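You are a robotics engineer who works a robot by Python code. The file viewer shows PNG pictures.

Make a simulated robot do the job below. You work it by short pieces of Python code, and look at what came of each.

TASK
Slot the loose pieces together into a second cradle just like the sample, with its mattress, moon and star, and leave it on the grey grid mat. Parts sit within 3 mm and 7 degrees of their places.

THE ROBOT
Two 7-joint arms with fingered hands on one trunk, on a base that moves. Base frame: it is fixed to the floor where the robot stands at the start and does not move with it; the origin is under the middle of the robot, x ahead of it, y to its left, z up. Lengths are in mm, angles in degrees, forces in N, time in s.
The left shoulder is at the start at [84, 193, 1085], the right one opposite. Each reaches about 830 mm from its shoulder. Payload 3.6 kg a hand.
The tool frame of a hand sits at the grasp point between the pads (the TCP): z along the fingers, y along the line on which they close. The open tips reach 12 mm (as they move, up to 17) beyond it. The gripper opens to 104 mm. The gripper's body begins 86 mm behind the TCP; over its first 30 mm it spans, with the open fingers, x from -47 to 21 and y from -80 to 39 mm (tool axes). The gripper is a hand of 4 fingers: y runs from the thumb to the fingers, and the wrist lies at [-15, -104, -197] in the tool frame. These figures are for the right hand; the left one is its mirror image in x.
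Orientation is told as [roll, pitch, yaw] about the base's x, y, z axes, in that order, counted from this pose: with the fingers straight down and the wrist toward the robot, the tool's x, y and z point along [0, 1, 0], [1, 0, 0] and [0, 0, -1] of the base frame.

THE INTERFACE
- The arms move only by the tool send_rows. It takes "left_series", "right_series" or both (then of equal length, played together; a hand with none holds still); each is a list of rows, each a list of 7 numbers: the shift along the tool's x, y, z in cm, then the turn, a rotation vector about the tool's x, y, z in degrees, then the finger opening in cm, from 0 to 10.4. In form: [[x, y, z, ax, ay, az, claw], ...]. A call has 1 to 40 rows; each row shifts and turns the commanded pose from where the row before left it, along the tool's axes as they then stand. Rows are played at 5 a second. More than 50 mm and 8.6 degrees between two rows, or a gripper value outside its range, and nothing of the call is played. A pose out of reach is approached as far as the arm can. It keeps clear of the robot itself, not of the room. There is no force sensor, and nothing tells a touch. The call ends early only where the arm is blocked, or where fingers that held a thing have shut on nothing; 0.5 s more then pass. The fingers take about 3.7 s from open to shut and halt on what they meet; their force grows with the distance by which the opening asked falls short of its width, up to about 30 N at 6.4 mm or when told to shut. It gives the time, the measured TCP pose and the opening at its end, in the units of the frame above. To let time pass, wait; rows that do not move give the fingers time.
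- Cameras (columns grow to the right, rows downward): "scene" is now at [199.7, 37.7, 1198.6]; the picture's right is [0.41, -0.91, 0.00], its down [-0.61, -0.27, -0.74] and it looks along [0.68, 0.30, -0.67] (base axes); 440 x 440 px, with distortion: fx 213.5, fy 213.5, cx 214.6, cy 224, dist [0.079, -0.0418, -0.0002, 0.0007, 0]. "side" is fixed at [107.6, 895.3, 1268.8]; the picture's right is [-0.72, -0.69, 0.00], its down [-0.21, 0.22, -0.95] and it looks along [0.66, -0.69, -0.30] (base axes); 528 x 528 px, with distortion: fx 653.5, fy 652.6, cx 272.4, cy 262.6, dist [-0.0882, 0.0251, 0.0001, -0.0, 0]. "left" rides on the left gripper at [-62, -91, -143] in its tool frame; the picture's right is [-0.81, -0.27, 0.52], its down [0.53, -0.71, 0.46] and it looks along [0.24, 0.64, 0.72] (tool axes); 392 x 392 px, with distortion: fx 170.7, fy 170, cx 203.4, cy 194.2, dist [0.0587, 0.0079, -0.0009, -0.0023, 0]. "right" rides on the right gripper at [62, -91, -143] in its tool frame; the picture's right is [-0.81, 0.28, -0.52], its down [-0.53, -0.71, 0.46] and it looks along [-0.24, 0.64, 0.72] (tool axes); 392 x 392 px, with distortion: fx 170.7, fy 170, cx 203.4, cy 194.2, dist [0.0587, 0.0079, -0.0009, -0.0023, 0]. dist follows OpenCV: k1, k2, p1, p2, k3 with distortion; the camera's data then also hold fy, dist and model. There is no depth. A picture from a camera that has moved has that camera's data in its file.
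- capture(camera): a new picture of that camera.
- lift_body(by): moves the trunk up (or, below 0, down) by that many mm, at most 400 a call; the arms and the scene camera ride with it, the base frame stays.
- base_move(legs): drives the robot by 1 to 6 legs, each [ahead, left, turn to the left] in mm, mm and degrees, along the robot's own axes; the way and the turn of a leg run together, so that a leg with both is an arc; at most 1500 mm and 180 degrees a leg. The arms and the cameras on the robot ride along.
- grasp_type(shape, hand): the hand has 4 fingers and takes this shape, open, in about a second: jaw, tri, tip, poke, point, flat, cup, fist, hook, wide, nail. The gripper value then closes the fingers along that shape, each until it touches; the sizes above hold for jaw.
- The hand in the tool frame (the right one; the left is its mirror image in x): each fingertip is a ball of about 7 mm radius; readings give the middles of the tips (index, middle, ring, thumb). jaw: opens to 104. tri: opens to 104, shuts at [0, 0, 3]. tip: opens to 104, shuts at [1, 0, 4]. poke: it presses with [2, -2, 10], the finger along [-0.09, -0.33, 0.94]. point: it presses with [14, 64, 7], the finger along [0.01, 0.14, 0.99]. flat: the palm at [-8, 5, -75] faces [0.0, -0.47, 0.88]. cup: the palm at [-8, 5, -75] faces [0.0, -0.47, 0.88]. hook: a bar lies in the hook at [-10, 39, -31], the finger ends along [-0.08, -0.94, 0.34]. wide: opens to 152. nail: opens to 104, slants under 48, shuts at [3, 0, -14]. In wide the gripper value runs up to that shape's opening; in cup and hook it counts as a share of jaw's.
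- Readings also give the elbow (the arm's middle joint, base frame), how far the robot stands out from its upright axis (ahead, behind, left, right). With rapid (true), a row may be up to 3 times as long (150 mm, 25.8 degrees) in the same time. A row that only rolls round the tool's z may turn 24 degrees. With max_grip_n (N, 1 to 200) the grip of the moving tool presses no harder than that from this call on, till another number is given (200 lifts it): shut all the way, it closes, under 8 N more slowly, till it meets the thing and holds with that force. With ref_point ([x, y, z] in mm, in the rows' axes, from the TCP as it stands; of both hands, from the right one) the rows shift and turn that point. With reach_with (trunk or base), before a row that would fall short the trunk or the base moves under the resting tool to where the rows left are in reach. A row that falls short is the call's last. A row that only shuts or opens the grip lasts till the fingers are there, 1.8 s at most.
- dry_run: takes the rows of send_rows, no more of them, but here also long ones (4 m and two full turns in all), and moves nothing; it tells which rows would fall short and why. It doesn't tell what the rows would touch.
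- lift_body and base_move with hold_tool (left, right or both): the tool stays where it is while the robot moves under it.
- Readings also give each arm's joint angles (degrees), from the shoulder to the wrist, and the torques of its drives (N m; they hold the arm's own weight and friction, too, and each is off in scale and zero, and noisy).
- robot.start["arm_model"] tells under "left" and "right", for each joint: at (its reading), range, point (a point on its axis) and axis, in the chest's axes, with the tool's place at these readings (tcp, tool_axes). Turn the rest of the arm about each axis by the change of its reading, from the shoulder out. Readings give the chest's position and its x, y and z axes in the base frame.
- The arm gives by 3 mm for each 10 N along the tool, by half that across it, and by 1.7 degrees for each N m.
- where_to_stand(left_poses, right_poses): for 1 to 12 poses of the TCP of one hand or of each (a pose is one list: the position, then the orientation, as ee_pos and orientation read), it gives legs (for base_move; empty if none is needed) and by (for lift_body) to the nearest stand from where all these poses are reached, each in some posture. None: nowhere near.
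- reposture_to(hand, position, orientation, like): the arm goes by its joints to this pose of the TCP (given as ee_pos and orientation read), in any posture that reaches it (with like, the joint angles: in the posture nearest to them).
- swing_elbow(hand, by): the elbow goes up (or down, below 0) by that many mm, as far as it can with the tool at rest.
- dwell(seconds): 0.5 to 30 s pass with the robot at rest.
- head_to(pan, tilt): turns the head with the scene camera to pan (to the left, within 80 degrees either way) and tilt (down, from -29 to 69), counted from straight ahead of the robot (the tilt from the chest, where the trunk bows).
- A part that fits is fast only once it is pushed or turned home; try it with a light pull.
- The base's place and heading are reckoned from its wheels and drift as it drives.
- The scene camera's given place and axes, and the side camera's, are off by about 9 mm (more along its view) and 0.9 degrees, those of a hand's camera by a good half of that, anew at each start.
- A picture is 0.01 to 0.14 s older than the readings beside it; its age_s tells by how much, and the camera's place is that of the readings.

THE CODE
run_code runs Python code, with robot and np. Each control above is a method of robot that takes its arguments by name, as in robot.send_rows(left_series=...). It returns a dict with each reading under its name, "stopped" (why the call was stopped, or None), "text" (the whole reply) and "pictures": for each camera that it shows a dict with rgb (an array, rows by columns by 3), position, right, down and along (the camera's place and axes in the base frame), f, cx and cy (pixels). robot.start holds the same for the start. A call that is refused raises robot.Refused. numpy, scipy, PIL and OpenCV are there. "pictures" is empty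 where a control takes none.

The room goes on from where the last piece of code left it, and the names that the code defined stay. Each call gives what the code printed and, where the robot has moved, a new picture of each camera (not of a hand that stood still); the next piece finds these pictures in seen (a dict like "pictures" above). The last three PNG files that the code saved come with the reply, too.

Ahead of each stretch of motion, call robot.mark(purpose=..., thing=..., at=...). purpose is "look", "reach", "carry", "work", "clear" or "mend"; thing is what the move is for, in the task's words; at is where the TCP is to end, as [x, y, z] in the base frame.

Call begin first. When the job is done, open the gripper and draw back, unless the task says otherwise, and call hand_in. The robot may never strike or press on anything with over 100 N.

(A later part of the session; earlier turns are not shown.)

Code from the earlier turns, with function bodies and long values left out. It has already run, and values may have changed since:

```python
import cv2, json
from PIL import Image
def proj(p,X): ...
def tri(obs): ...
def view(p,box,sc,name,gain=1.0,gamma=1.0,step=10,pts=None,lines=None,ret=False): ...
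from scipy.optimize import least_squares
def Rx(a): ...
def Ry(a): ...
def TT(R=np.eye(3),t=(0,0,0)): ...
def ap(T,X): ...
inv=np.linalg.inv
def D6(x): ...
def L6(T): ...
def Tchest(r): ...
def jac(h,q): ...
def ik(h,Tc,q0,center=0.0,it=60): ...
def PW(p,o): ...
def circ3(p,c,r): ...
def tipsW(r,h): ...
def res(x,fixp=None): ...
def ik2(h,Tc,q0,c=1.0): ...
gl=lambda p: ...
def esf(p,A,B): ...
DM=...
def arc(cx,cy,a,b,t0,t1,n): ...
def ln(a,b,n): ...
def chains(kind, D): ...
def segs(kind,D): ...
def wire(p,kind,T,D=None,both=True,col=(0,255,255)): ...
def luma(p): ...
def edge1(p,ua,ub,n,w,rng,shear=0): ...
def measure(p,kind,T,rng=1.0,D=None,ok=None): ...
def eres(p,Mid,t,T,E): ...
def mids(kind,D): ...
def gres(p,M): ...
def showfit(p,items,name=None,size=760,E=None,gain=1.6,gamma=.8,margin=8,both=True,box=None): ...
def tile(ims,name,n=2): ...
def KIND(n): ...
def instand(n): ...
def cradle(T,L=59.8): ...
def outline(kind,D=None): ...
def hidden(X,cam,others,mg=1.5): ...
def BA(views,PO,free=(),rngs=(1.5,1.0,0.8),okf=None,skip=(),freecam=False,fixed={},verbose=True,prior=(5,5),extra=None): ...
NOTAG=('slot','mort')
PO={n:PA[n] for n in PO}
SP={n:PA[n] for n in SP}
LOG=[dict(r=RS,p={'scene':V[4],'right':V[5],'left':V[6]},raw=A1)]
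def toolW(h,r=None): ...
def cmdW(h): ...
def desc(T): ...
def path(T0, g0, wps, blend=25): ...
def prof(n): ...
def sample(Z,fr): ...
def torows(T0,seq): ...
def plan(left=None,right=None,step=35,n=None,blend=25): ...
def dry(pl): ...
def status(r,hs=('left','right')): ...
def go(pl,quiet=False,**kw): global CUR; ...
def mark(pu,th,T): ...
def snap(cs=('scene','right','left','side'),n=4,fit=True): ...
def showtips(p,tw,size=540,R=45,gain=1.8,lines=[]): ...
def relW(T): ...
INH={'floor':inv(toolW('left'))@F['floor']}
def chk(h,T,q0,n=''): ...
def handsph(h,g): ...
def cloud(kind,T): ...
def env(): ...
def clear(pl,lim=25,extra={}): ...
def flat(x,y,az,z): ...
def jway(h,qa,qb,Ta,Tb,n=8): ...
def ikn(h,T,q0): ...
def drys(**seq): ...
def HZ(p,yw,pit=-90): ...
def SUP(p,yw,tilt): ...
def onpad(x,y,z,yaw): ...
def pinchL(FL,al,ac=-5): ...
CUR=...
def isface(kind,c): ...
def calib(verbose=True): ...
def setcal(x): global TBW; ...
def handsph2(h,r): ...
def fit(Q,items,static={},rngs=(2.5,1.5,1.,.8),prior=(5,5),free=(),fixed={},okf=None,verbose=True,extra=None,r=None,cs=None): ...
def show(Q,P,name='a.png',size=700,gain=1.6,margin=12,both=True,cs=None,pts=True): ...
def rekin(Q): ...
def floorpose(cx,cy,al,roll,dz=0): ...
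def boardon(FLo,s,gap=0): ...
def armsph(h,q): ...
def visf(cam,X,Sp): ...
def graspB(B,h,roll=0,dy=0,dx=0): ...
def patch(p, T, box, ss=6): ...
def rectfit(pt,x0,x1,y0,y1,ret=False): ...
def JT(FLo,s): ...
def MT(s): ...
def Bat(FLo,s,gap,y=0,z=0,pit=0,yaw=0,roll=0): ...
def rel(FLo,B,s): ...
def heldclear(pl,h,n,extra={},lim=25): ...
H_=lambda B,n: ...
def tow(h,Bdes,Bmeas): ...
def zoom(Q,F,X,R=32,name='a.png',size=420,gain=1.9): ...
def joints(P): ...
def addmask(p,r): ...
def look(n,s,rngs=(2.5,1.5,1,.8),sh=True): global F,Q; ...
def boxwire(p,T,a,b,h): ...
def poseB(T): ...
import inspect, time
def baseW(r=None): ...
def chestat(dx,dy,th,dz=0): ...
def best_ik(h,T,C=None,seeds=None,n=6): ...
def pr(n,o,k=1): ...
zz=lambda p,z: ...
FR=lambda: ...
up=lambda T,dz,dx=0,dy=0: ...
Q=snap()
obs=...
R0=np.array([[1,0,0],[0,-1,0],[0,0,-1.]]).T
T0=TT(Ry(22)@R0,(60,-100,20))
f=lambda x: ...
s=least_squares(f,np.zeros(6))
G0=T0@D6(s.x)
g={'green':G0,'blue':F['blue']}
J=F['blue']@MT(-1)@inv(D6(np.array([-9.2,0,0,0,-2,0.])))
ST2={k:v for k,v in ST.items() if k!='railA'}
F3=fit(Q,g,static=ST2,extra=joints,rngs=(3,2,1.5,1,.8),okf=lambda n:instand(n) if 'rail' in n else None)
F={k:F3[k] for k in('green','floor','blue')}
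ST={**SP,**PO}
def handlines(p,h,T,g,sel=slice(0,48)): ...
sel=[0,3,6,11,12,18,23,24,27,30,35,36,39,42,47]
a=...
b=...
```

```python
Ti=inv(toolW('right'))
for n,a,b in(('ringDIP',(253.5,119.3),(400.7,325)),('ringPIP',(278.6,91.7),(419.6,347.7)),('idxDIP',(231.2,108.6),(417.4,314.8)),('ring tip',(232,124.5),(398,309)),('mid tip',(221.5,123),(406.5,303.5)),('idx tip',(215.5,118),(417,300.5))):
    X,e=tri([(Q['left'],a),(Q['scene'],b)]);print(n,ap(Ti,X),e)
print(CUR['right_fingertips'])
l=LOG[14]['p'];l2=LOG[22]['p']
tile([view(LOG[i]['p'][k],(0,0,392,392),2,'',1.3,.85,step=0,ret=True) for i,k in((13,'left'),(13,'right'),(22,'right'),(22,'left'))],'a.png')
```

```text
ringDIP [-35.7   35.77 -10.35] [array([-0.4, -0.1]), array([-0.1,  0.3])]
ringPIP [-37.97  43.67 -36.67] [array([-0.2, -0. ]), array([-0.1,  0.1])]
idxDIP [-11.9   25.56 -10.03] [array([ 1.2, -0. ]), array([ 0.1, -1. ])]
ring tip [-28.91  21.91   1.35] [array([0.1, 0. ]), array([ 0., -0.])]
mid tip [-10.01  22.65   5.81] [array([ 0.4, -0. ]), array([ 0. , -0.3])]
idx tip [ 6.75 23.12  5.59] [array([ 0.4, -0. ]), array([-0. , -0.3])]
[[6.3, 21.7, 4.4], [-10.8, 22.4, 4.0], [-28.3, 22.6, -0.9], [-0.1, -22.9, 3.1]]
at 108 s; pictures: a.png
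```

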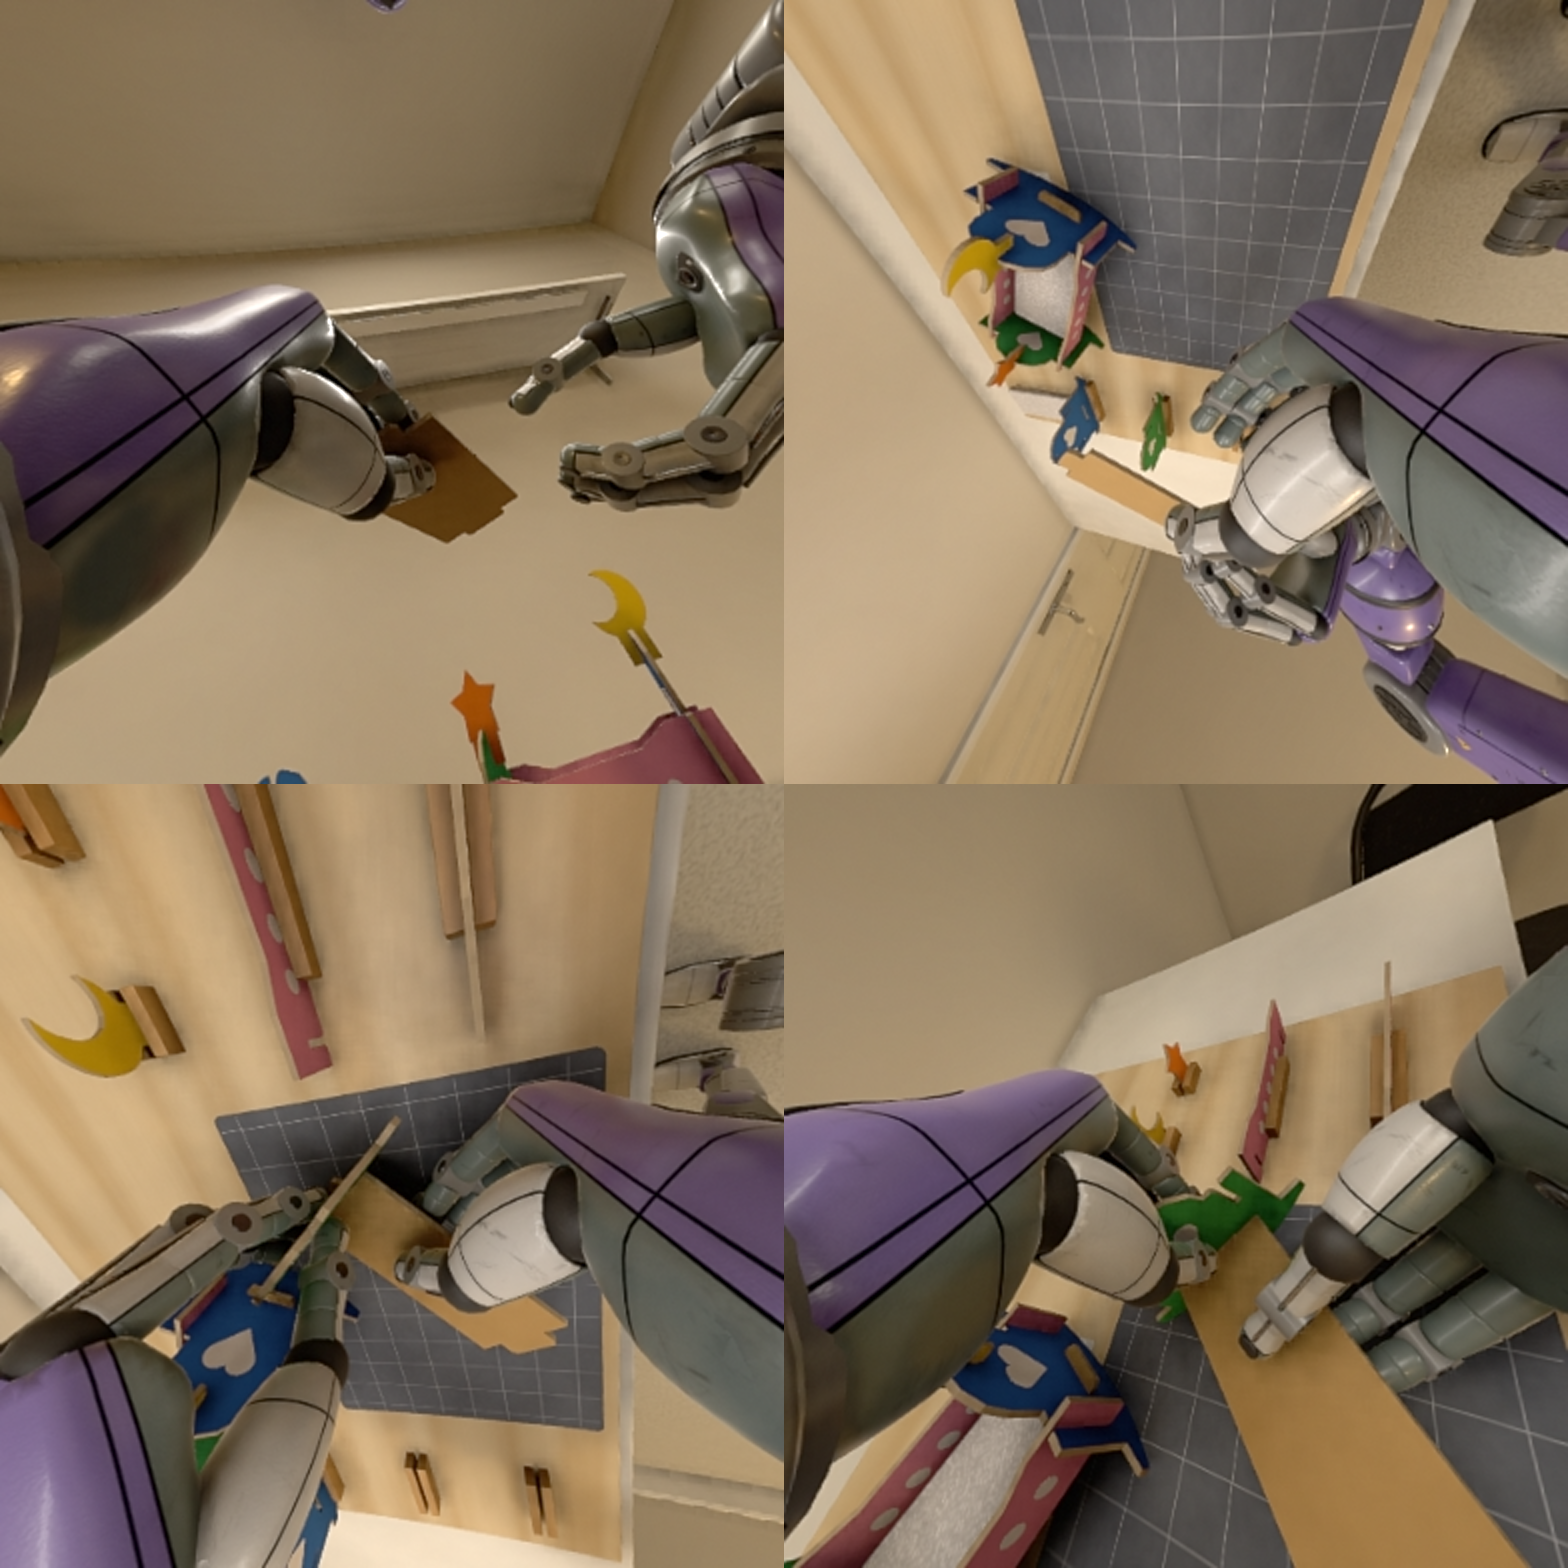

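```python
def handsph(h,g):
    L=[]
    def cap(a,b,r0,r1,n=5,s0=0):
        for s in np.linspace(s0,1,n): L.append(np.r_[np.array(a)*(1-s)+np.array(b)*s,r0+(r1-r0)*s])
    for x0,x1,x2,z in((6,10,13,4),(-11,-11,-11,4),(-28,-31,-36,0)):
        dip=(x0+.3*(x1-x0),g*.42+22.5,z-10.5);pip=(x1,34.5+g*.28,z-36.5)
        cap((x0,g/2+7,z),dip,7,7,3);cap(dip,pip,7,8.5,4,.25);cap(pip,(x2,24,-80),8.5,11,5,.2)
    cap((0,-g/2-8,3),(0,-33-g*.22,-42),7.5,12,7);cap((0,-33-g*.22,-42),(0,-48,-85),12,16)
    for x in(-28,5): cap((x,18,-88),(x,-55,-112),19,24)
    cap((-15,-55,-130),(-15,-104,-197),36,52);L.append(np.array([66,-98,-152,24.]))
    L=np.array(L)
    if h=='left': L[:,0]*=-1
    return L
def solid(kind,T,st=2.5):
    o=outline(kind);g=np.array([(x,y) for x in np.arange(-72,72.1,st) for y in np.arange(-30,101,st) if cv2.pointPolygonTest(o,(x,y),False)>0])
    return np.vstack([ap(T,np.c_[g,0*g[:,0]]),cloud(kind,T)])
from scipy.spatial import cKDTree
def hd(h,T,g,P,sel=slice(None)):
    s=handsph(h,g)[sel];d=cKDTree(P).query(ap(T,s[:,:3]))[0]-s[:,3]-1.5;return round(float(d.min()),1),int(d.argmin())
def hz(h,T,g):
    s=handsph(h,g);d=ap(T,s[:,:3])[:,2]-s[:,3];return round(float(d.min()),1),int(d.argmin())
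def hh(TL,gl,TR,gr):
    a=handsph('left',gl);b=handsph('right',gr);d=np.linalg.norm(ap(TL,a[:,:3])[:,None]-ap(TR,b[:,:3])[None],axis=2)-a[:,3:]-b[:,3][None];return round(float(d.min()),1),tuple(int(v) for v in np.unravel_index(d.argmin(),d.shape))
def sideg(x0,y0,ph,tau):
    c,s=np.cos(np.radians(ph)),np.sin(np.radians(ph));R=np.array([[s,c,0],[0,0,1],[c,-s,0]]).T
    return TT(R@Rx(-tau),(x0,y0,0))@TT(t=(0,1.5,-3.5))
SA,SB,SFl=solid('rail',PO['railA']),solid('rail',PO['railB']),solid('floor',F['floor'])
AZ=np.degrees(np.arctan2(F['floor'][1,0],F['floor'][0,0]));print('az',AZ)
FLIP=TT(Ry(180))
def lfloor(Fl,a=-20,z=0): return Fl@PW((a,1,z),(0,0,-90))
Ftest=floorpose(-18.5,-55,AZ,0);print(Bat(Ftest,1,-9.7).round(2),desc(lfloor(Ftest)),desc(lfloor(floorpose(-18.5,-55,AZ,10))))
qr=CUR['right_joint angles']
for ph,x0,y0 in((10,-31,27),(20,-31,27),(30,-31,26.5),(40,-31,26)):
  for tau in(0,10):
    Tp=F['green']@sideg(x0,y0,ph,tau);Tb=F['green']@TT(t=(-25,-12,0))@sideg(x0,y0,ph,tau)
    print('ph',ph,'tau',tau,'pick A',hd('right',Tp,1,SA),'B',hd('right',Tp,20,SB),'mat',hz('right',Tp,20),'floor',hd('right',Tp,20,SFl),'back B',hd('right',Tb,20,SB),'left',hh(cmdW('left'),22,Tp,20))
    if tau: pr('    pick',best_ik('right',Tp,None,[qr]))
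  for rho in(0,8,15):
    Fl=floorpose(-18.5,-55,AZ,rho);Tf=Bat(Fl,1,-9.7)@FLIP@sideg(x0,y0,ph,4)
    e,m,q,el,wr=best_ik('right',Tf,None,[[100,50,-60,140,-90,40,-40]])[0]
    print('      rho',rho,'mat',hz('right',Tf,1),'B',hd('right',Tf,15,SB),'hh',hh(lfloor(Fl),66,Tf,1),'ik %.0f %.0f'%(e,m),q.round(0),wr.round(0))
```

```text
az -51.564668801673875
[[  -0.78    0.     -0.62   18.61]
 [  -0.62    0.      0.78 -101.76]
 [   0.      1.      0.     -0.  ]
 [   0.      0.      0.      1.  ]] [-30.15 -38.71  26.65] [   0.      0.   -141.56] [-26.46 -35.79  27.71] [   0.    -10.   -141.56]
ph 10 tau 0 pick A (3.2, 0) B (-8.3, 21) mat (2.6, 2) floor (6.2, 25) back B (-9.4, 7) left (77.9, (2, 24))
ph 10 tau 10 pick A (3.0, 0) B (-1.9, 20) mat (6.8, 2) floor (10.5, 25) back B (-7.8, 7) left (77.5, (2, 24))
    pick err 0 m 27 [121.  58. -84. 117. -96.  75.  30.] el [-249. -423.  211.] wr [ -78. -190.  232.]
      rho 0 mat (-6.9, 24) B (-10.8, 22) hh (8.9, (26, 41)) ik 11 0 [  21.  -23.    9.  137. -164.   41. -130.] [-229. -161.   38.]
      rho 8 mat (-0.3, 24) B (-10.1, 34) hh (8.9, (26, 41)) ik 38 0 [ 149.   24. -147.  141. -164.   99.   41.] [-219. -100.  104.]
      rho 15 mat (7.1, 24) B (-5.0, 34) hh (8.9, (26, 41)) ik 21 0 [ 153.   29. -147.  141. -164.   91.   32.] [-210. -114.  122.]
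ph 20 tau 0 pick A (3.0, 1) B (-8.8, 32) mat (1.3, 6) floor (9.9, 13) back B (-8.9, 8) left (78.7, (2, 24))
ph 20 tau 10 pick A (3.1, 0) B (-7.3, 31) mat (6.1, 2) floor (13.3, 13) back B (-8.4, 17) left (78.8, (3, 24))
    pick err 0 m 31 [118.  60. -81. 113. -88.  73.  14.] el [-257. -429.  205.] wr [ -62. -217.  230.]
      rho 0 mat (-4.9, 24) B (-7.4, 33) hh (6.8, (27, 41)) ik 37 0 [ 149.   25. -147.  141. -164.   98.   39.] [-220. -104.  104.]
      rho 8 mat (2.3, 24) B (-5.3, 34) hh (6.8, (27, 41)) ik 17 0 [ 153.   31. -147.  142. -164.   90.   28.] [-210. -120.  123.]
      rho 15 mat (10.2, 24) B (7.6, 33) hh (6.8, (27, 41)) ik 0 0 [ 148.   42. -138.  141. -164.   87.   11.] [-202. -128.  136.]
ph 30 tau 0 pick A (2.5, 1) B (-9.7, 32) mat (-0.3, 6) floor (11.1, 13) back B (-8.6, 18) left (79.8, (3, 24))
ph 30 tau 10 pick A (2.3, 1) B (-4.9, 31) mat (5.1, 2) floor (15.0, 13) back B (-8.7, 18) left (80.5, (3, 24))
    pick err 0 m 37 [117.  60. -81. 107. -79.  73.  -2.] el [-259. -430.  202.] wr [ -42. -240.  226.]
      rho 0 mat (-2.7, 24) B (-7.8, 33) hh (3.6, (28, 42)) ik 15 0 [ 152.   32. -147.  142. -164.   89.   26.] [-211. -123.  122.]
      rho 8 mat (5.1, 24) B (4.9, 33) hh (3.6, (28, 42)) ik 0 1 [ 140.   48. -128.  141. -163.   89.    0.] [-201. -127.  139.]
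      rho 15 mat (13.4, 24) B (18.6, 33) hh (3.6, (28, 42)) ik 0 5 [ 138.   48. -118.  139. -153.   90.  -11.] [-187. -116.  163.]
ph 40 tau 0 pick A (2.5, 1) B (-8.6, 33) mat (-2.3, 6) floor (12.5, 13) back B (-9.8, 20) left (81.8, (3, 24))
ph 40 tau 10 pick A (1.5, 1) B (-1.4, 32) mat (4.1, 2) floor (15.9, 12) back B (-6.9, 19) left (83.1, (4, 24))
    pick err 0 m 41 [118.  59. -82. 100. -71.  74. -17.] el [-254. -426.  203.] wr [ -19. -259.  219.]
      rho 0 mat (0.2, 24) B (1.9, 33) hh (-0.6, (29, 42)) ik 0 2 [ 139.   48. -127.  141. -162.   89.   -2.] [-202. -128.  139.]
      rho 8 mat (8.4, 24) B (15.5, 32) hh (-0.6, (29, 42)) ik 0 5 [ 137.   48. -117.  139. -150.   91.  -13.] [-185. -114.  165.]
      rho 15 mat (17.1, 24) B (28.7, 32) hh (-0.6, (29, 42)) ik 0 9 [ 138.   45. -113.  135. -140.   92.  -21.] [-168. -101.  186.]
at 108 s; pictures: none, as the robot has not moved
```

```python
print('TCP in blue (old pinch)',inv(INH['blue'])[:3,3],'now',(inv(F['blue'])@toolW('left'))[:3,3])
Bd=Bat(F['floor'],-1,-10.2,0,0,6.3);Td=H_(Bd,'blue');print('Bd',Bd[:3,3],'lean',np.degrees(np.arcsin(Bd[2,2])),'tool',desc(Td),'now',desc(toolW('left')),'cmd',desc(cmdW('left')))
closed=np.array([[-5.4,4.7,3.6],[12,3.9,3.3],[28.1,3.3,.6],[-.5,-8.8,2.8]])
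print('tips end in present blue',ap(inv(F['blue'])@Td,closed))
SG=solid('green',F['green']);SBl=solid('blue',F['blue']);og=outline('green');res=[]
for ph in(-50,-40,-30,-20,-10):
  for tau in(10,15,20):
    for x0,y0 in((-28,24),(-24,26),(-20,28),(-16,30),(-20,24)):
        S=sideg(x0,y0,ph,tau);Tp=F['green']@S;Tb=F['green']@TT(t=(-40*np.cos(np.radians(ph)),40*np.sin(np.radians(ph)),0))@S
        on=[round(cv2.pointPolygonTest(og,tuple(map(float,p[:2])),True),1) for p in ap(S,[(6,7,4),(-11,7,4),(-28,7,0),(0,-9,3)])]
        v=[hd('right',Tp,1,SA)[0],min(hd('right',Tp,20,SB)[0],hd('right',Tb,20,SB)[0]),hz('right',Tp,20)[0],min(hd('right',Tp,20,SFl)[0],hd('right',Tb,20,SFl)[0]),hd('right',Tp,20,SG)[0],hd('right',Tb,20,SBl)[0],hh(Td,1,Tb,20)[0]]
        res.append((min(v),ph,tau,x0,y0,v,on))
res.sort(reverse=True)
for r_ in res[:22]: print(r_)
```

```text
TCP in blue (old pinch) [ 1.64 45.95 -1.53] now [ 0.96 44.9   9.07]
Bd [-54.52  -9.22  -1.57] lean 4.842122828137849 tool [-52.6  -14.59  44.08] [ 11.05   2.05 -57.35] now [-57.97  -6.8   45.41] [ 11.   -3.9 -58. ] cmd [-57.1   -7.48  47.45] [ 10.96  -4.02 -58.02]
tips end in present blue [[  6.7   41.99  -5.4 ]
 [-10.31  45.74  -5.67]
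 [-25.57  51.57  -5.57]
 [  0.67  41.27   7.64]]
(-0.3, -20, 20, -28, 24, [7.5, -0.3, 9.1, 1.8, 6.7, 43.5, 11.5], [10.4, 9.2, -7.0, 16.7])
(-0.6, -20, 15, -28, 24, [7.2, -0.6, 6.6, -0.5, 7.1, 43.8, 14.7], [11.1, 9.6, -6.7, 16.1])
(-0.9, -20, 20, -20, 24, [8.1, 1.3, 5.9, -0.9, 6.7, 39.2, 6.2], [16.4, 11.0, -5.6, 22.7])
(-1.4, -20, 20, -24, 26, [5.4, -1.4, 7.5, 0.9, 6.7, 42.9, 10.3], [13.4, 12.1, -4.3, 19.3])
(-2.1, -20, 20, -20, 28, [4.4, -2.1, 5.9, -0.1, 6.7, 42.7, 9.4], [12.8, 14.9, -1.7, 19.7])
(-2.2, -20, 15, -24, 26, [5.2, -2.2, 5.0, -1.5, 7.1, 43.2, 13.0], [13.3, 12.5, -4.0, 19.2])
(-2.8, -20, 10, -28, 24, [6.8, -1.7, 4.0, -2.8, 7.4, 44.7, 17.4], [11.8, 10.0, -6.3, 15.5])
(-3.1, -20, 15, -20, 28, [4.4, -3.1, 3.5, -2.5, 7.1, 42.6, 11.7], [12.9, 15.3, -1.4, 19.5])
(-3.3, -20, 15, -20, 24, [8.0, 0.9, 3.5, -3.3, 7.1, 39.4, 8.8], [16.5, 11.4, -5.3, 22.4])
(-3.9, -20, 20, -16, 30, [3.3, -3.9, 4.3, -1.1, 6.7, 42.5, 8.9], [13.7, 17.6, 0.8, 21.2])
(-3.9, -20, 10, -24, 26, [5.0, -2.7, 2.5, -3.9, 7.4, 43.9, 15.3], [13.2, 12.9, -3.7, 19.2])
(-4.4, -20, 15, -16, 30, [2.9, -4.4, 1.9, -3.5, 7.1, 42.1, 10.7], [14.1, 17.9, 1.1, 20.8])
(-4.9, -20, 10, -20, 28, [4.4, -4.1, 0.9, -4.9, 7.4, 43.1, 13.4], [13.1, 15.7, -1.1, 19.4])
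(-5.2, -10, 20, -20, 24, [7.6, -5.2, 7.0, 1.8, 6.7, 60.5, 29.2], [16.2, 10.5, -6.7, 22.4])
(-5.3, -20, 10, -20, 24, [8.0, -0.1, 0.9, -5.3, 7.4, 39.9, 10.9], [16.5, 11.7, -5.0, 22.0])
(-5.4, -30, 10, -28, 24, [7.5, 6.1, 1.7, -5.4, 7.4, 22.5, -5.4], [10.9, 11.1, -4.3, 15.5])
(-5.6, -10, 20, -16, 30, [1.3, -5.6, 5.4, 1.4, 6.7, 64.4, 32.2], [14.0, 17.2, -0.1, 21.5])
(-5.6, -20, 10, -16, 30, [2.5, -4.4, -0.7, -5.6, 7.4, 42.7, 11.9], [14.4, 18.3, 1.4, 20.5])
(-5.7, -10, 20, -28, 24, [6.7, -5.7, 10.2, 5.0, 6.7, 64.2, 34.0], [11.3, 8.5, -8.4, 16.8])
(-5.8, -10, 20, -20, 28, [3.7, -5.8, 7.0, 2.4, 6.7, 64.2, 32.5], [12.7, 14.4, -2.7, 20.1])
(-6.1, -10, 20, -24, 26, [4.8, -6.1, 8.6, 3.4, 6.7, 64.0, 33.2], [12.9, 11.5, -5.6, 19.6])
(-6.8, -10, 10, -24, 26, [4.8, -6.8, 3.8, -1.5, 7.4, 65.4, 38.9], [13.1, 12.1, -5.0, 19.3])
at 108 s; pictures: none, as the robot has not moved
```

```python
TA,TB_,TFl,TG,TBl=[cKDTree(P) for P in(SA,SB,SFl,SG,SBl)]
def hdt(h,T,g,tr):
    s=handsph(h,g);return round(float((tr.query(ap(T,s[:,:3]))[0]-s[:,3]-1.5).min()),1)
res=[]
for ph in(-25,-20,-15,-10,0,10,20,30,40,50,60):
  for tau in(20,25,30,35):
    for x0,y0 in((-34,26),(-34,23),(-30,26),(-30,22),(-26,24),(-26,20),(-22,20)):
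        S=sideg(x0,y0,ph,tau);Tp=F['green']@S
        on=[round(cv2.pointPolygonTest(og,tuple(map(float,p[:2])),True),1) for p in ap(S,[(6,7,4),(-11,7,4),(-28,7,0),(0,-9,3)])]
        if min(on[0],on[1])<5: continue
        best=None
        for ad in(-70,-55,-40,-20,0):
            dv=np.array([-np.cos(np.radians(ad)),np.sin(np.radians(ad)),0]);
            for Lb in range(12,70,3):
                s=handsph('right',13)[:36];P=ap(TT(t=dv*Lb)@S,s[:,:3])
                if max(cv2.pointPolygonTest(og,tuple(map(float,p[:2])),True) for p in P)<-9: break
            Ts=[F['green']@TT(t=dv*Lb*u)@S for u in np.linspace(0,1,6)]
            v=[min(hdt('right',T,13,t) for T in Ts) for t in(TA,TB_,TFl,TG)]+[hz('right',Tp,13)[0],min(hh(Td,1,T,13)[0] for T in Ts)-10]
            if best is None or min(v[:3]+v[4:])>best[0]: best=(min(v[:3]+v[4:]),ph,tau,x0,y0,ad,Lb,v,on)
        res.append(best)
for tau in(20,25,30,35):
    for r_ in sorted([r for r in res if r[2]==tau],reverse=True)[:5]: print(r_)
```

```text
(5.5, 10, 20, -22, 20, -70, 33, [8.8, 5.5, 8.1, 3.4, 10.2, 14.600000000000001], [19.1, 6.1, -11.2, 17.4])
(4.9, 20, 20, -22, 20, -70, 36, [6.6, 4.9, 9.1, 3.4, 9.4, 25.0], [19.4, 6.5, -10.3, 17.0])
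(3.0, 20, 20, -26, 20, -70, 33, [8.2, 3.0, 11.0, 3.4, 11.0, 26.6], [16.5, 5.3, -11.6, 16.0])
(2.8, 10, 20, -26, 20, -70, 33, [9.4, 2.8, 9.8, 3.4, 11.8, 16.1], [15.4, 5.0, -12.4, 16.4])
(2.2, 10, 20, -26, 24, -70, 36, [5.4, 2.2, 10.6, 3.4, 11.8, 17.6], [14.1, 8.8, -8.6, 18.8])
(8.2, 10, 25, -22, 20, -70, 33, [8.9, 8.2, 10.0, 3.0, 12.7, 12.0], [18.7, 6.0, -11.3, 17.4])
(6.5, 20, 25, -22, 20, -70, 36, [6.5, 8.2, 10.8, 3.0, 11.8, 24.6], [18.9, 6.5, -10.3, 16.9])
(5.9, 20, 25, -26, 20, -70, 33, [8.3, 5.9, 12.9, 3.0, 13.4, 26.299999999999997], [15.9, 5.3, -11.7, 16.0])
(5.4, 10, 25, -26, 24, -70, 36, [5.4, 5.6, 12.4, 3.0, 14.3, 14.7], [13.8, 8.7, -8.7, 19.5])
(4.5, 20, 25, -26, 24, -70, 36, [4.5, 4.5, 13.7, 3.0, 13.4, 27.200000000000003], [13.8, 9.1, -7.9, 19.3])
(8.9, 10, 30, -22, 20, -70, 33, [8.9, 11.2, 11.7, 2.6, 15.2, 10.600000000000001], [18.1, 6.0, -11.3, 17.4])
(8.1, 20, 30, -26, 20, -70, 33, [8.1, 8.3, 14.2, 2.5, 15.9, 25.299999999999997], [15.2, 5.4, -11.7, 15.9])
(6.4, 20, 30, -22, 20, -70, 36, [6.4, 10.5, 12.6, 2.5, 14.3, 22.0], [18.5, 6.6, -10.3, 16.9])
(6.0, 20, 30, -30, 22, -70, 33, [7.2, 6.0, 16.0, 2.5, 17.5, 26.799999999999997], [11.2, 5.8, -11.3, 15.9])
(5.7, 30, 30, -26, 20, -70, 39, [5.7, 5.7, 14.5, 2.6, 14.8, 23.4], [16.5, 6.2, -10.1, 15.3])
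(8.7, 10, 35, -22, 20, -70, 33, [8.7, 13.3, 13.0, 1.9, 16.6, 9.3], [17.4, 5.9, -11.4, 17.5])
(8.7, 10, 35, -30, 22, -70, 33, [8.7, 8.7, 16.2, 2.0, 19.8, 12.899999999999999], [9.4, 5.2, -12.1, 16.6])
(7.9, 20, 35, -26, 20, -70, 33, [7.9, 11.5, 15.3, 1.9, 17.7, 23.200000000000003], [14.6, 5.4, -11.7, 15.8])
(7.7, 20, 35, -34, 23, -70, 33, [8.2, 7.7, 19.2, 2.0, 20.8, 26.799999999999997], [6.6, 5.2, -12.1, 12.4])
(7.4, 0, 35, -22, 20, -40, 33, [10.1, 7.4, 14.1, 1.9, 17.1, 8.100000000000001], [16.3, 5.5, -11.8, 18.1])
at 108 s; pictures: none, as the robot has not moved
```

```python
Td2=up(Td,1.2);C1=tow('left',Td2,toolW('left'));C0=cmdW('left')
mix=lambda A,B,u:A@D6(L6(inv(A)@B)*u)
p={'left':[(mix(C0,C1,.25),17),(mix(C0,C1,.45),13),(mix(C0,C1,.75),1.),(C1,1.),(C1,1.),(C1,1.)]}
d=dry(p)
if 'every row' in d['text']:
    mark('mend','blue end board',C1);go(p,max_grip_n=8)
    Q=snap();g=dict(F);g['blue']=toolW('left')@INH['blue']
    F=fit(Q,g,static=ST,extra=joints);print(rel(F['floor'],F['blue'],-1),'lean',np.degrees(np.arcsin(F['blue'][2,2])),L6(inv(INH['blue'])@inv(toolW('left'))@F['blue']))
    show(Q,F,'a.png')
```

```text
6 rows: every row is in reach
left fingertips at the last pose, as now bent (base frame): [[579.0, 157.0, 908.0], [589.0, 170.0, 911.0], [600.0, 182.0, 917.0], [553.0, 185.0, 911.0]]
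t 109.3 stopped None chest [176.2, 70.9, 1094.6] {"left joints allow a turn about the tool's z of": [190.0, -100.0]} None
  left [-53.6  -16.94  44.31] [ 10.8   2.1 -57.6] err [-2.99  0.29  2.35  0.13 -0.2   0.26] grip 0.0 
    q [110.3, 26.9, -70.0, 119.3, 60.4, -82.0, 25.9] tq [14.73, -1.19, 7.8, 1.88, -0.57, 0.53, 0.09] 
    tips [[-6.4, 8.9, 3.8], [11.1, 5.6, 4.7], [27.5, 3.7, -0.7], [-0.7, -6.0, 3.9]]
scene 79 med 0.107 corr [-0.32  0.36  0.21  0.03  0.02 -0.03]
right 38 med 0.067 corr [ 1.37  0.08  0.01 -0.2  -0.48 -0.21]
left 71 med 0.086 corr [ 0.59 -1.03 -1.36  0.06 -0.04 -0.05]
green [ 34.6  -97.4   23.61] chg [ 0.04  0.02  0.02  0.01  0.05 -0.  ] sd [0.23 0.09 0.08 0.08 0.08 0.22] {'scene': (24, 0.5), 'right': (50, 0.5), 'left': (13, 0.4), 'side': (38, 0.6)}
floor [-12.98 -60.74  13.42] chg [ 5.77  0.62  0.84 -0.25 -0.09  1.84] sd [0.15 0.12 0.13 0.2  0.13 0.19] {'scene': (8, 0.6), 'right': (23, 0.3), 'left': (11, 0.4), 'side': (10, 0.5)}
blue [-53.48 -13.27  -1.57] chg [-0.73 -0.01 -2.67 -0.15  1.83 -0.21] sd [0.45 0.26 0.46 0.88 0.34 0.29] {'left': (7, 0.3)}
[-8.24  0.36 -0.01 -0.06  5.99 -0.28] lean 5.059695739289783 [-0.73 -0.01 -2.67 -0.15  1.83 -0.21]
at 109 s; pictures: scene, left, side, a.png
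```

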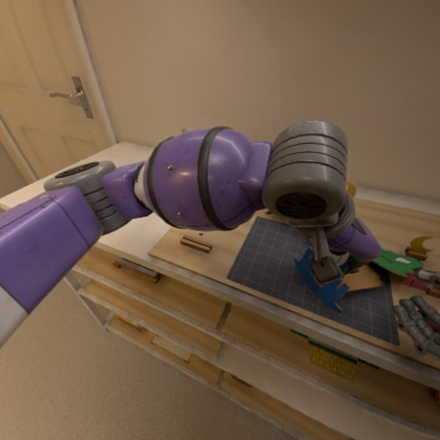

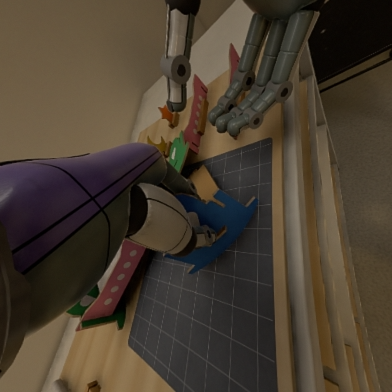

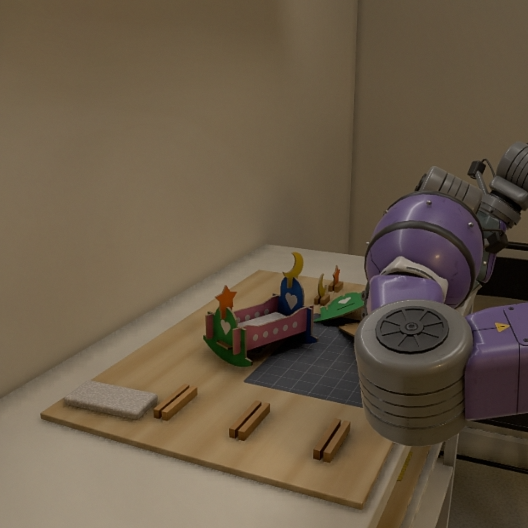

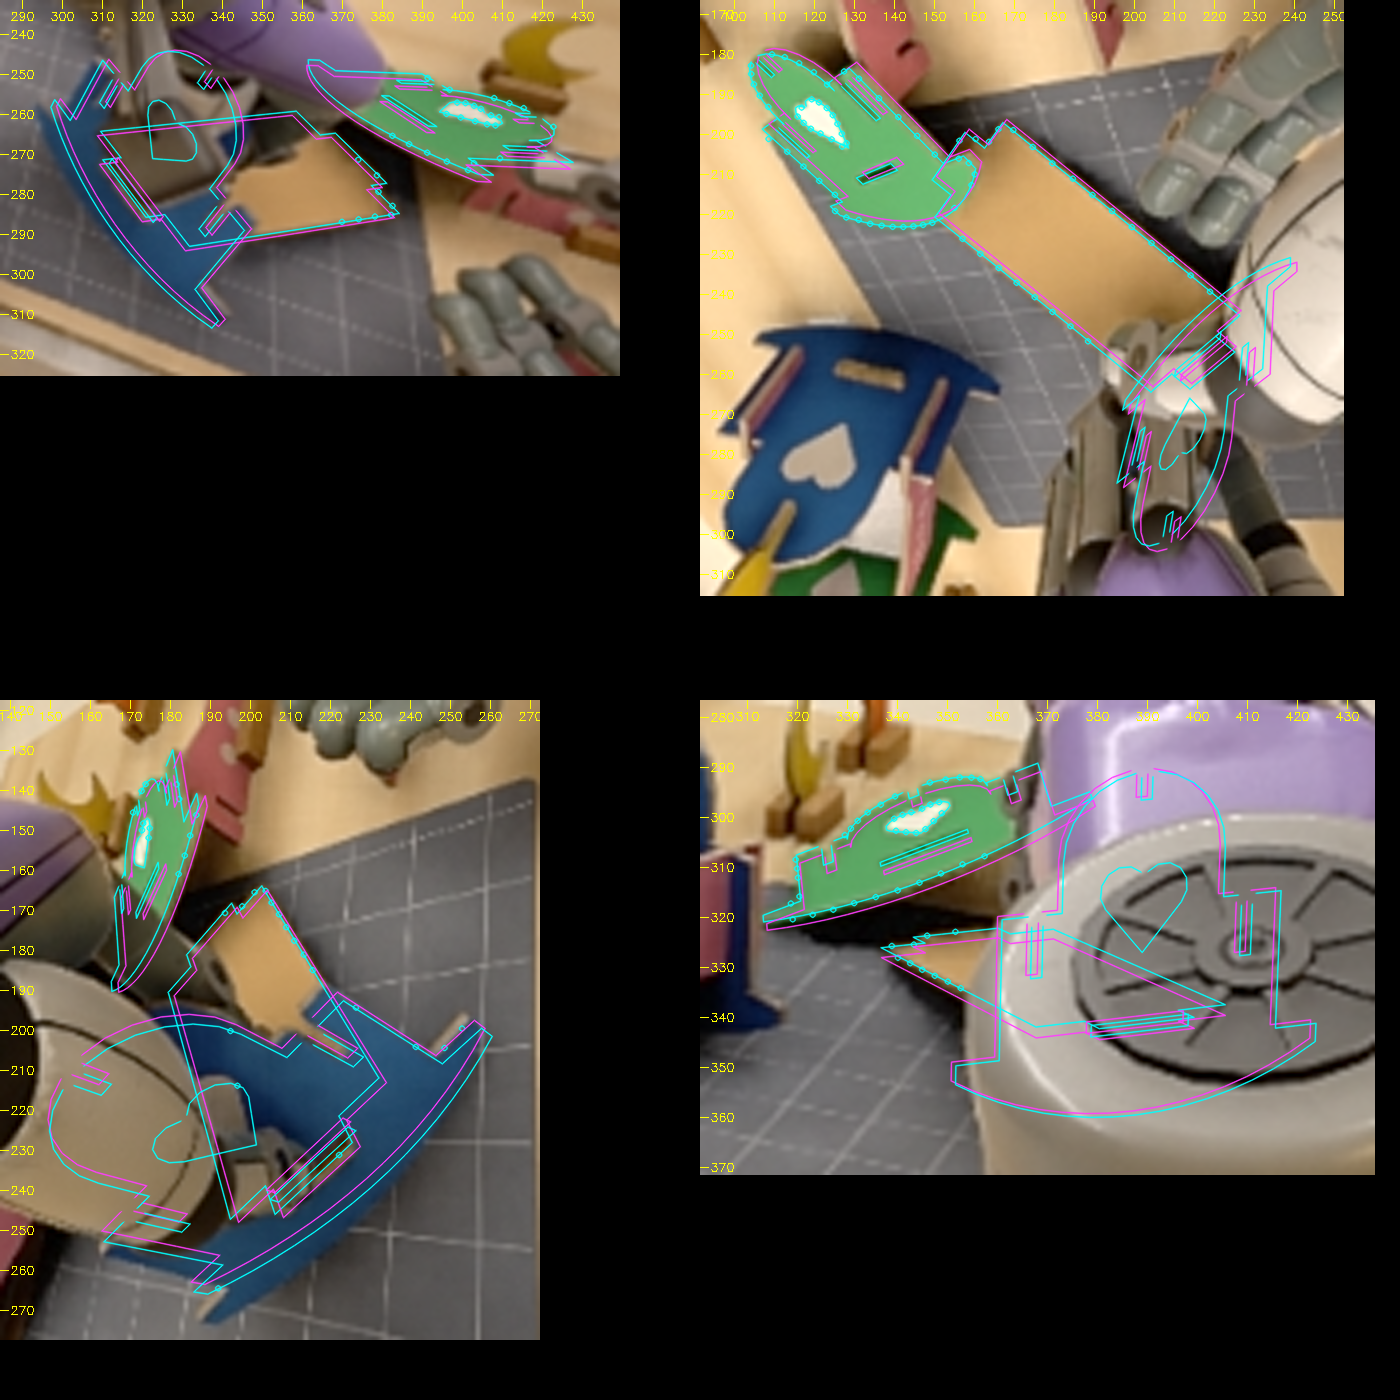

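```python
lean=lambda B:round(float(np.degrees(np.arcsin(B[2,2]))),1)
def score(Q,n,T,rng=1.):
    s=0
    for k,p in Q.items():
        E=measure(p,KIND(n),T,rng,DM,lambda m,tg,u,X:tg not in NOTAG and p['Z'][int(round(u[1])),int(round(u[0]))]>np.linalg.norm(X-p['position'])+4)
        if len(E): s+=np.exp(-(eres(p,mids(KIND(n),DM),DM['t'],T,E)*E[:,6]/(.6*rng))**2).sum()
    return s
c=[(round(score(Q,'blue',Bat(F['floor'],-1,gp,0,0,pi,yw),1.5),1),gp,pi,yw) for gp in(-9.5,-8,-6.5) for pi in(-6,-3,0,3) for yw in(-6,-3,0,3)]
c.sort(reverse=True);print(c[:5])
g=dict(F);g['blue']=Bat(F['floor'],-1,c[0][1],0,0,*c[0][2:])
F=fit(Q,g,static=ST,extra=joints);print(rel(F['floor'],F['blue'],-1),'lean',lean(F['blue']),L6(inv(INH['blue'])@inv(toolW('left'))@F['blue']))
print(ap(inv(F['blue']),tipsW(CUR,'left')))
show(Q,F,'a.png')
```

```text
[(np.float64(10.3), -6.5, 0, 3), (np.float64(10.1), -9.5, 0, 3), (np.float64(10.0), -9.5, 3, 3), (np.float64(9.9), -9.5, 3, 0), (np.float64(9.3), -6.5, 0, 0)]
green [ 34.6  -97.38  23.62] chg [ 0.   -0.02 -0.01 -0.   -0.01  0.02] sd [0.24 0.09 0.08 0.08 0.08 0.22] {'scene': (24, 0.5), 'right': (50, 0.5), 'left': (13, 0.3), 'side': (38, 0.6)}
floor [-13.02 -60.73  13.56] chg [-0.06 -0.02  0.14 -0.24  0.04 -0.06] sd [0.16 0.13 0.14 0.22 0.13 0.22] {'scene': (8, 0.6), 'right': (22, 0.5), 'left': (11, 0.4), 'side': (10, 0.5)}
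blue [-56.54  -9.12  -0.27] chg [-0.14  0.27  0.77 -0.61  3.02  0.8 ] sd [0.28 0.26 0.24 0.27 0.16 0.17] {'scene': (3, 0.7), 'left': (23, 0.2)}
[-6.03 -0.52  0.08  0.58 -0.54  6.07] lean 11.6 [-0.89  0.85  2.59 -6.7   8.18  0.44]
[[ 10.63  41.6   -6.43]
 [ -7.02  44.06  -7.  ]
 [-22.16  52.56  -7.39]
 [  1.59  40.35   6.65]]
at 109 s; pictures: a.png
```

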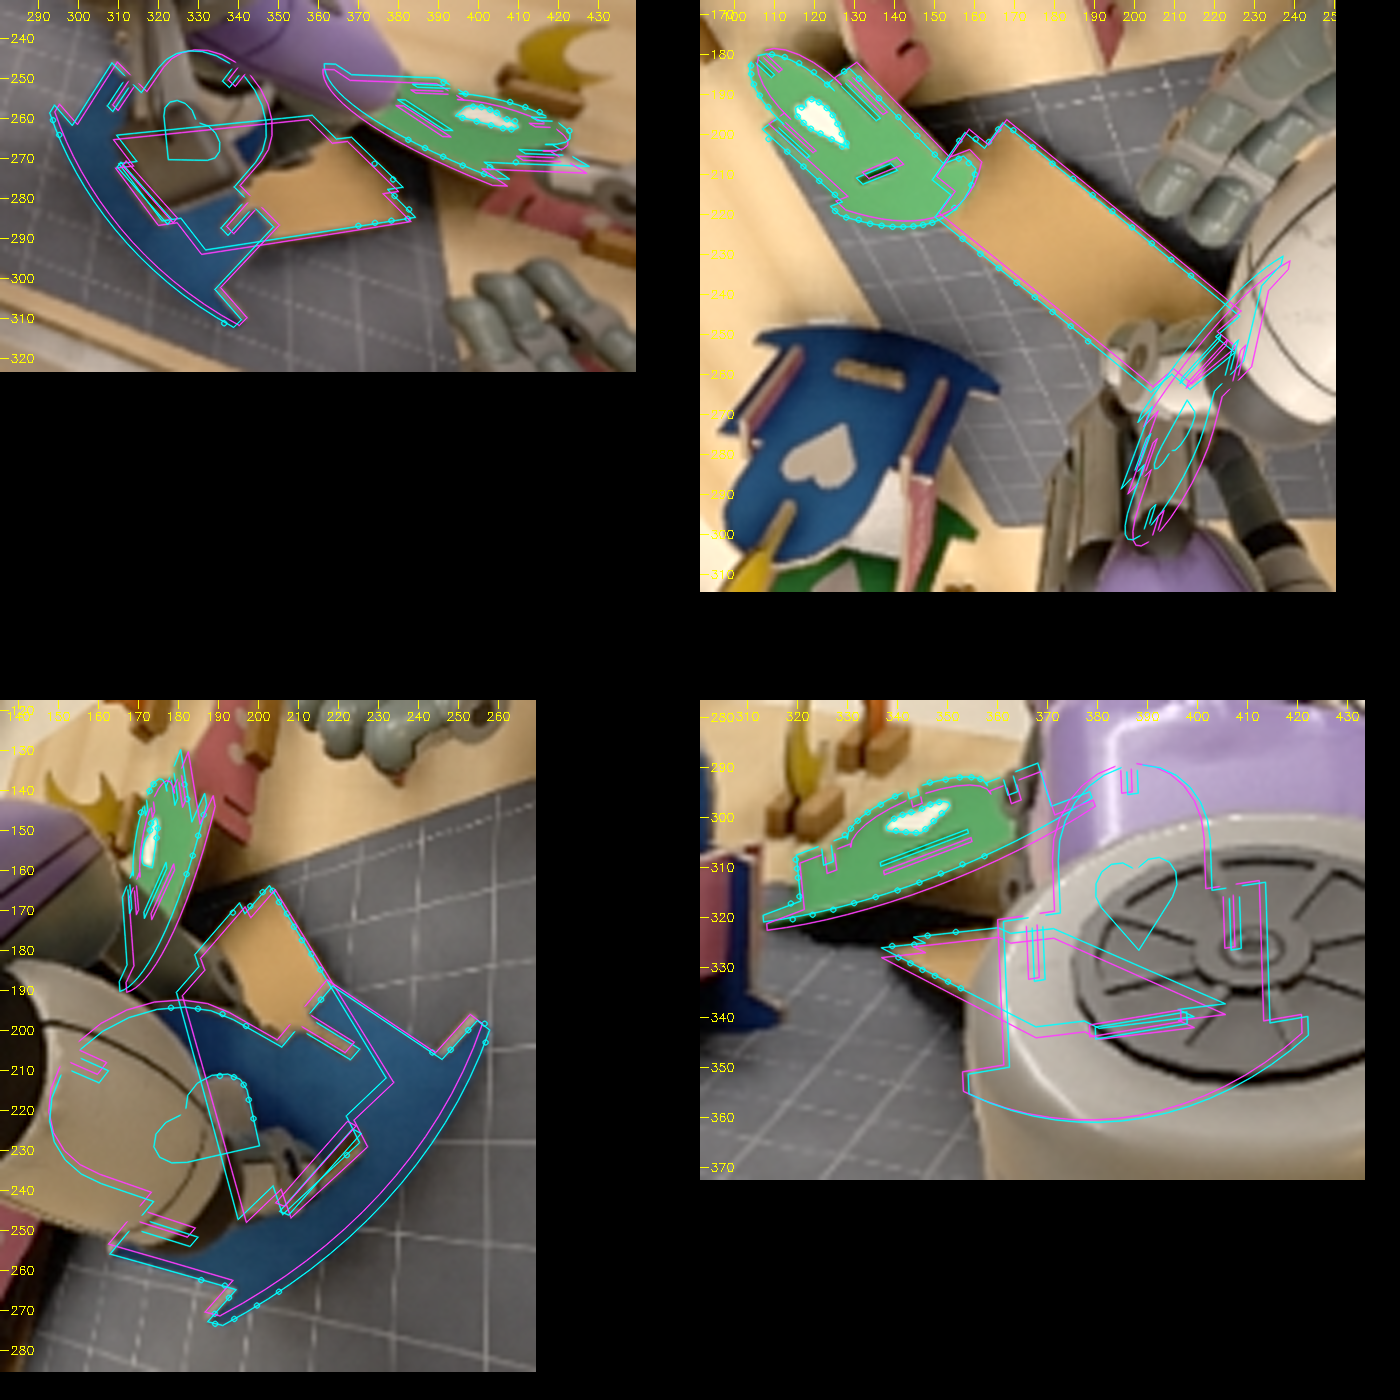

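```python
INH0=dict(INH);INH['blue']=inv(toolW('left'))@F['blue']
Bd=up(Bat(F['floor'],-1,-9.3,0,0,2,0),1.5);CL=tow('left',Bd,F['blue']);print(desc(CL),desc(cmdW('left')))
SFl=solid('floor',F['floor']);TFl=cKDTree(SFl);TBl=cKDTree(solid('blue',F['blue']))
SGR=sideg(-22.5,22.5,15,23);Tp=F['green']@SGR
Tb=F['green']@TT(t=(-13,-34,0))@SGR;Tb2=F['green']@TT(t=(-26,-36,-22))@SGR
print(desc(Tp),desc(Tb),desc(Tb2))
pl=plan(left=[(CL,None)],right=[(Tb2,18),(Tb,14)],step=25)
for T,g in pl['right']+[(mix(Tb,Tp,u),14) for u in(.33,.67,1)]: print(desc(T),[hdt('right',T,g,t) for t in(TA,TB_,TFl,TG,TBl)],hz('right',T,g)[0],hh(CL,1,T,g))
d=dry(pl)
```

```text
[-50.53 -17.35  48.03] [ 10.99  -0.65 -63.46] [-51.61 -15.43  47.2 ] [ 11.01   1.93 -57.37]
[  21.05 -128.14   33.98] [  -8.25   44.06 -150.05] [  -2.7  -101.04   39.15] [  -8.25   44.06 -150.05] [  -6.41 -100.39   64.5 ] [  -8.25   44.06 -150.05]
[ -69.95 -119.97   90.4 ] [   6.11   69.62 -134.24] [90.9, 29.3, 68.9, 57.1, 49.2] 52.5 (42.8, (9, 36))
[ -63.83 -118.09   87.91] [   3.31   67.28 -137.17] [85.8, 25.7, 64.3, 51.6, 46.0] 51.4 (40.7, (9, 36))
[ -54.11 -115.09   83.95] [  -0.1    63.46 -140.8 ] [77.9, 21.1, 57.2, 42.9, 41.8] 49.7 (38.3, (8, 36))
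[ -43.32 -111.76   79.55] [  -2.88   59.15 -143.81] [69.5, 17.5, 49.9, 33.6, 39.0] 47.5 (31.7, (6, 24))
[ -32.52 -108.44   75.14] [  -4.95   54.77 -146.12] [61.5, 15.3, 43.2, 24.9, 38.7] 45.3 (26.1, (6, 24))
[ -21.72 -105.11   70.74] [  -6.54   50.36 -147.97] [54.4, 14.8, 37.8, 17.9, 40.9] 43.3 (23.0, (6, 24))
[ -11.63 -102.16   64.53] [  -7.69   46.34 -149.35] [48.1, 14.2, 32.2, 11.8, 44.0] 39.4 (24.1, (5, 24))
[  -5.69 -101.02   52.94] [  -8.15   44.48 -149.92] [43.5, 9.9, 21.8, 7.0, 47.0] 29.2 (29.8, (4, 24))
[  -3.3  -100.96   42.97] [  -8.24   44.08 -150.04] [42.0, 7.0, 12.7, 8.1, 49.6] 19.9 (32.6, (53, 51))
[  -2.7  -101.04   39.15] [  -8.25   44.06 -150.05] [41.5, 5.4, 9.2, 9.7, 50.6] 16.3 (32.2, (53, 51))
[   5.14 -109.98   37.45] [  -8.25   44.06 -150.05] [29.7, 9.0, 9.7, 4.5, 61.7] 14.6 (42.2, (53, 51))
[  13.22 -119.2    35.69] [  -8.25   44.06 -150.05] [17.5, 7.2, 10.3, 3.6, 72.7] 12.8 (52.9, (53, 51))
[  21.05 -128.14   33.98] [  -8.25   44.06 -150.05] [5.8, 8.2, 10.9, 3.7, 83.7] 11.1 (63.7, (53, 51))
10 rows: every row is in reach
left fingertips at the last pose, as now bent (base frame): [[572.0, 161.0, 909.0], [582.0, 175.0, 912.0], [591.0, 188.0, 919.0], [565.0, 175.0, 911.0]]
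right fingertips at the last pose, as now bent (base frame): [[640.0, 97.0, 888.0], [625.0, 106.0, 890.0], [610.0, 113.0, 893.0], [655.0, 124.0, 920.0]]
at 109 s; pictures: scene, side
```

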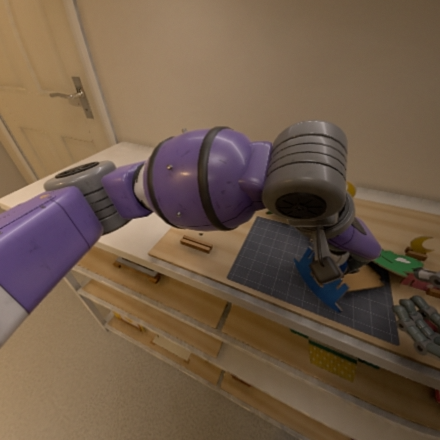

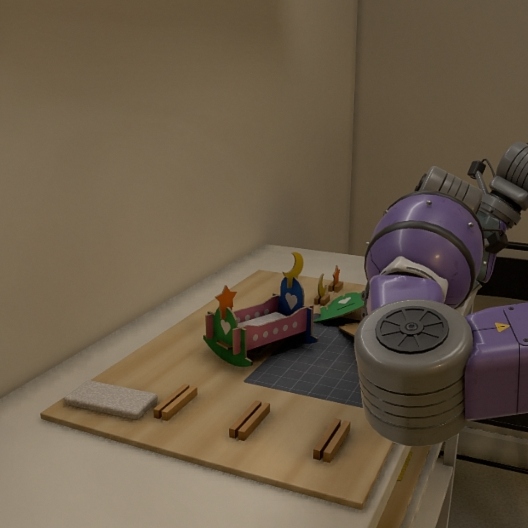

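```python
pl=plan(left=[(CL,None)],right=[(up(Tb2,1),20),(up(Tb,1.5),15)],step=25)
mark('mend','green end board',Tb);go(pl)
Q=snap();g=dict(F);g['blue']=toolW('left')@INH['blue']
F=fit(Q,g,static=ST,extra=joints);print(rel(F['floor'],F['blue'],-1),'lean',lean(F['blue']),L6(inv(INH['blue'])@inv(toolW('left'))@F['blue']))
print('right tips in green',ap(inv(F['green']),tipsW(CUR,'right')),'vs plan',L6(inv(Tb)@toolW('right')))
show(Q,F,'a.png');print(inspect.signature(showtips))
```

```text
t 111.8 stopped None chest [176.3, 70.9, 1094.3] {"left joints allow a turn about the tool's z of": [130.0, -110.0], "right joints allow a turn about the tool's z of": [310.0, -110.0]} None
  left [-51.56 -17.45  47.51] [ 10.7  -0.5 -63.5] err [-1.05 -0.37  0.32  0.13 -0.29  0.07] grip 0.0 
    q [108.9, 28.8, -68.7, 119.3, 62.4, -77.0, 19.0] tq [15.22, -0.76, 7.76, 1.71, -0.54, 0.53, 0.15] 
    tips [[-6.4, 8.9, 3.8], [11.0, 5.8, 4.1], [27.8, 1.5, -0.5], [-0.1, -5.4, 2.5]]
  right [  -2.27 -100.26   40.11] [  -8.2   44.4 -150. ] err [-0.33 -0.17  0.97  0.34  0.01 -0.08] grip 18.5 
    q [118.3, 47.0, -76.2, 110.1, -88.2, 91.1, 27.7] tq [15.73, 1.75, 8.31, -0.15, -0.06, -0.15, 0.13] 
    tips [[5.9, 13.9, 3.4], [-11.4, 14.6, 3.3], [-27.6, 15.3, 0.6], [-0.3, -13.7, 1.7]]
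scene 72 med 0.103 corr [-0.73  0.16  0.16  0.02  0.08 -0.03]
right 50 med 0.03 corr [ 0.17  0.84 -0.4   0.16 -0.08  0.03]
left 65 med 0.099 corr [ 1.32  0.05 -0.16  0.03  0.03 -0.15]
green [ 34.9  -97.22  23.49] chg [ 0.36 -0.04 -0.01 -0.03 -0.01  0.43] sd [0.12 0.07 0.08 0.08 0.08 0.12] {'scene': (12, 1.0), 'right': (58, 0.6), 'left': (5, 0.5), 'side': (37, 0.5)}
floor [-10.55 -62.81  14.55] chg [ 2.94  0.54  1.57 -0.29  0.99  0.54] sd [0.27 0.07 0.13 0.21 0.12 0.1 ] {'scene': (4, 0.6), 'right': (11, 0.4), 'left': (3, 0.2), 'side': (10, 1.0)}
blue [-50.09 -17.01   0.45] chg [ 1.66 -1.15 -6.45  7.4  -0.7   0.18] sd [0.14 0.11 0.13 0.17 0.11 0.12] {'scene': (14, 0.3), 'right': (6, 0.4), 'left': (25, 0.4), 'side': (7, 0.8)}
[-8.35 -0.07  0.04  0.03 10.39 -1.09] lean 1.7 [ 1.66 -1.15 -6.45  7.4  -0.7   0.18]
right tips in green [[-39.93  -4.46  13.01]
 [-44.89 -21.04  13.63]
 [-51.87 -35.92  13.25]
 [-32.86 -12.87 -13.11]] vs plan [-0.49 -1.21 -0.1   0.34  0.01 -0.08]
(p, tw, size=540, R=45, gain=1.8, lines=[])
at 112 s; pictures: scene, right, left, side, a.png
```

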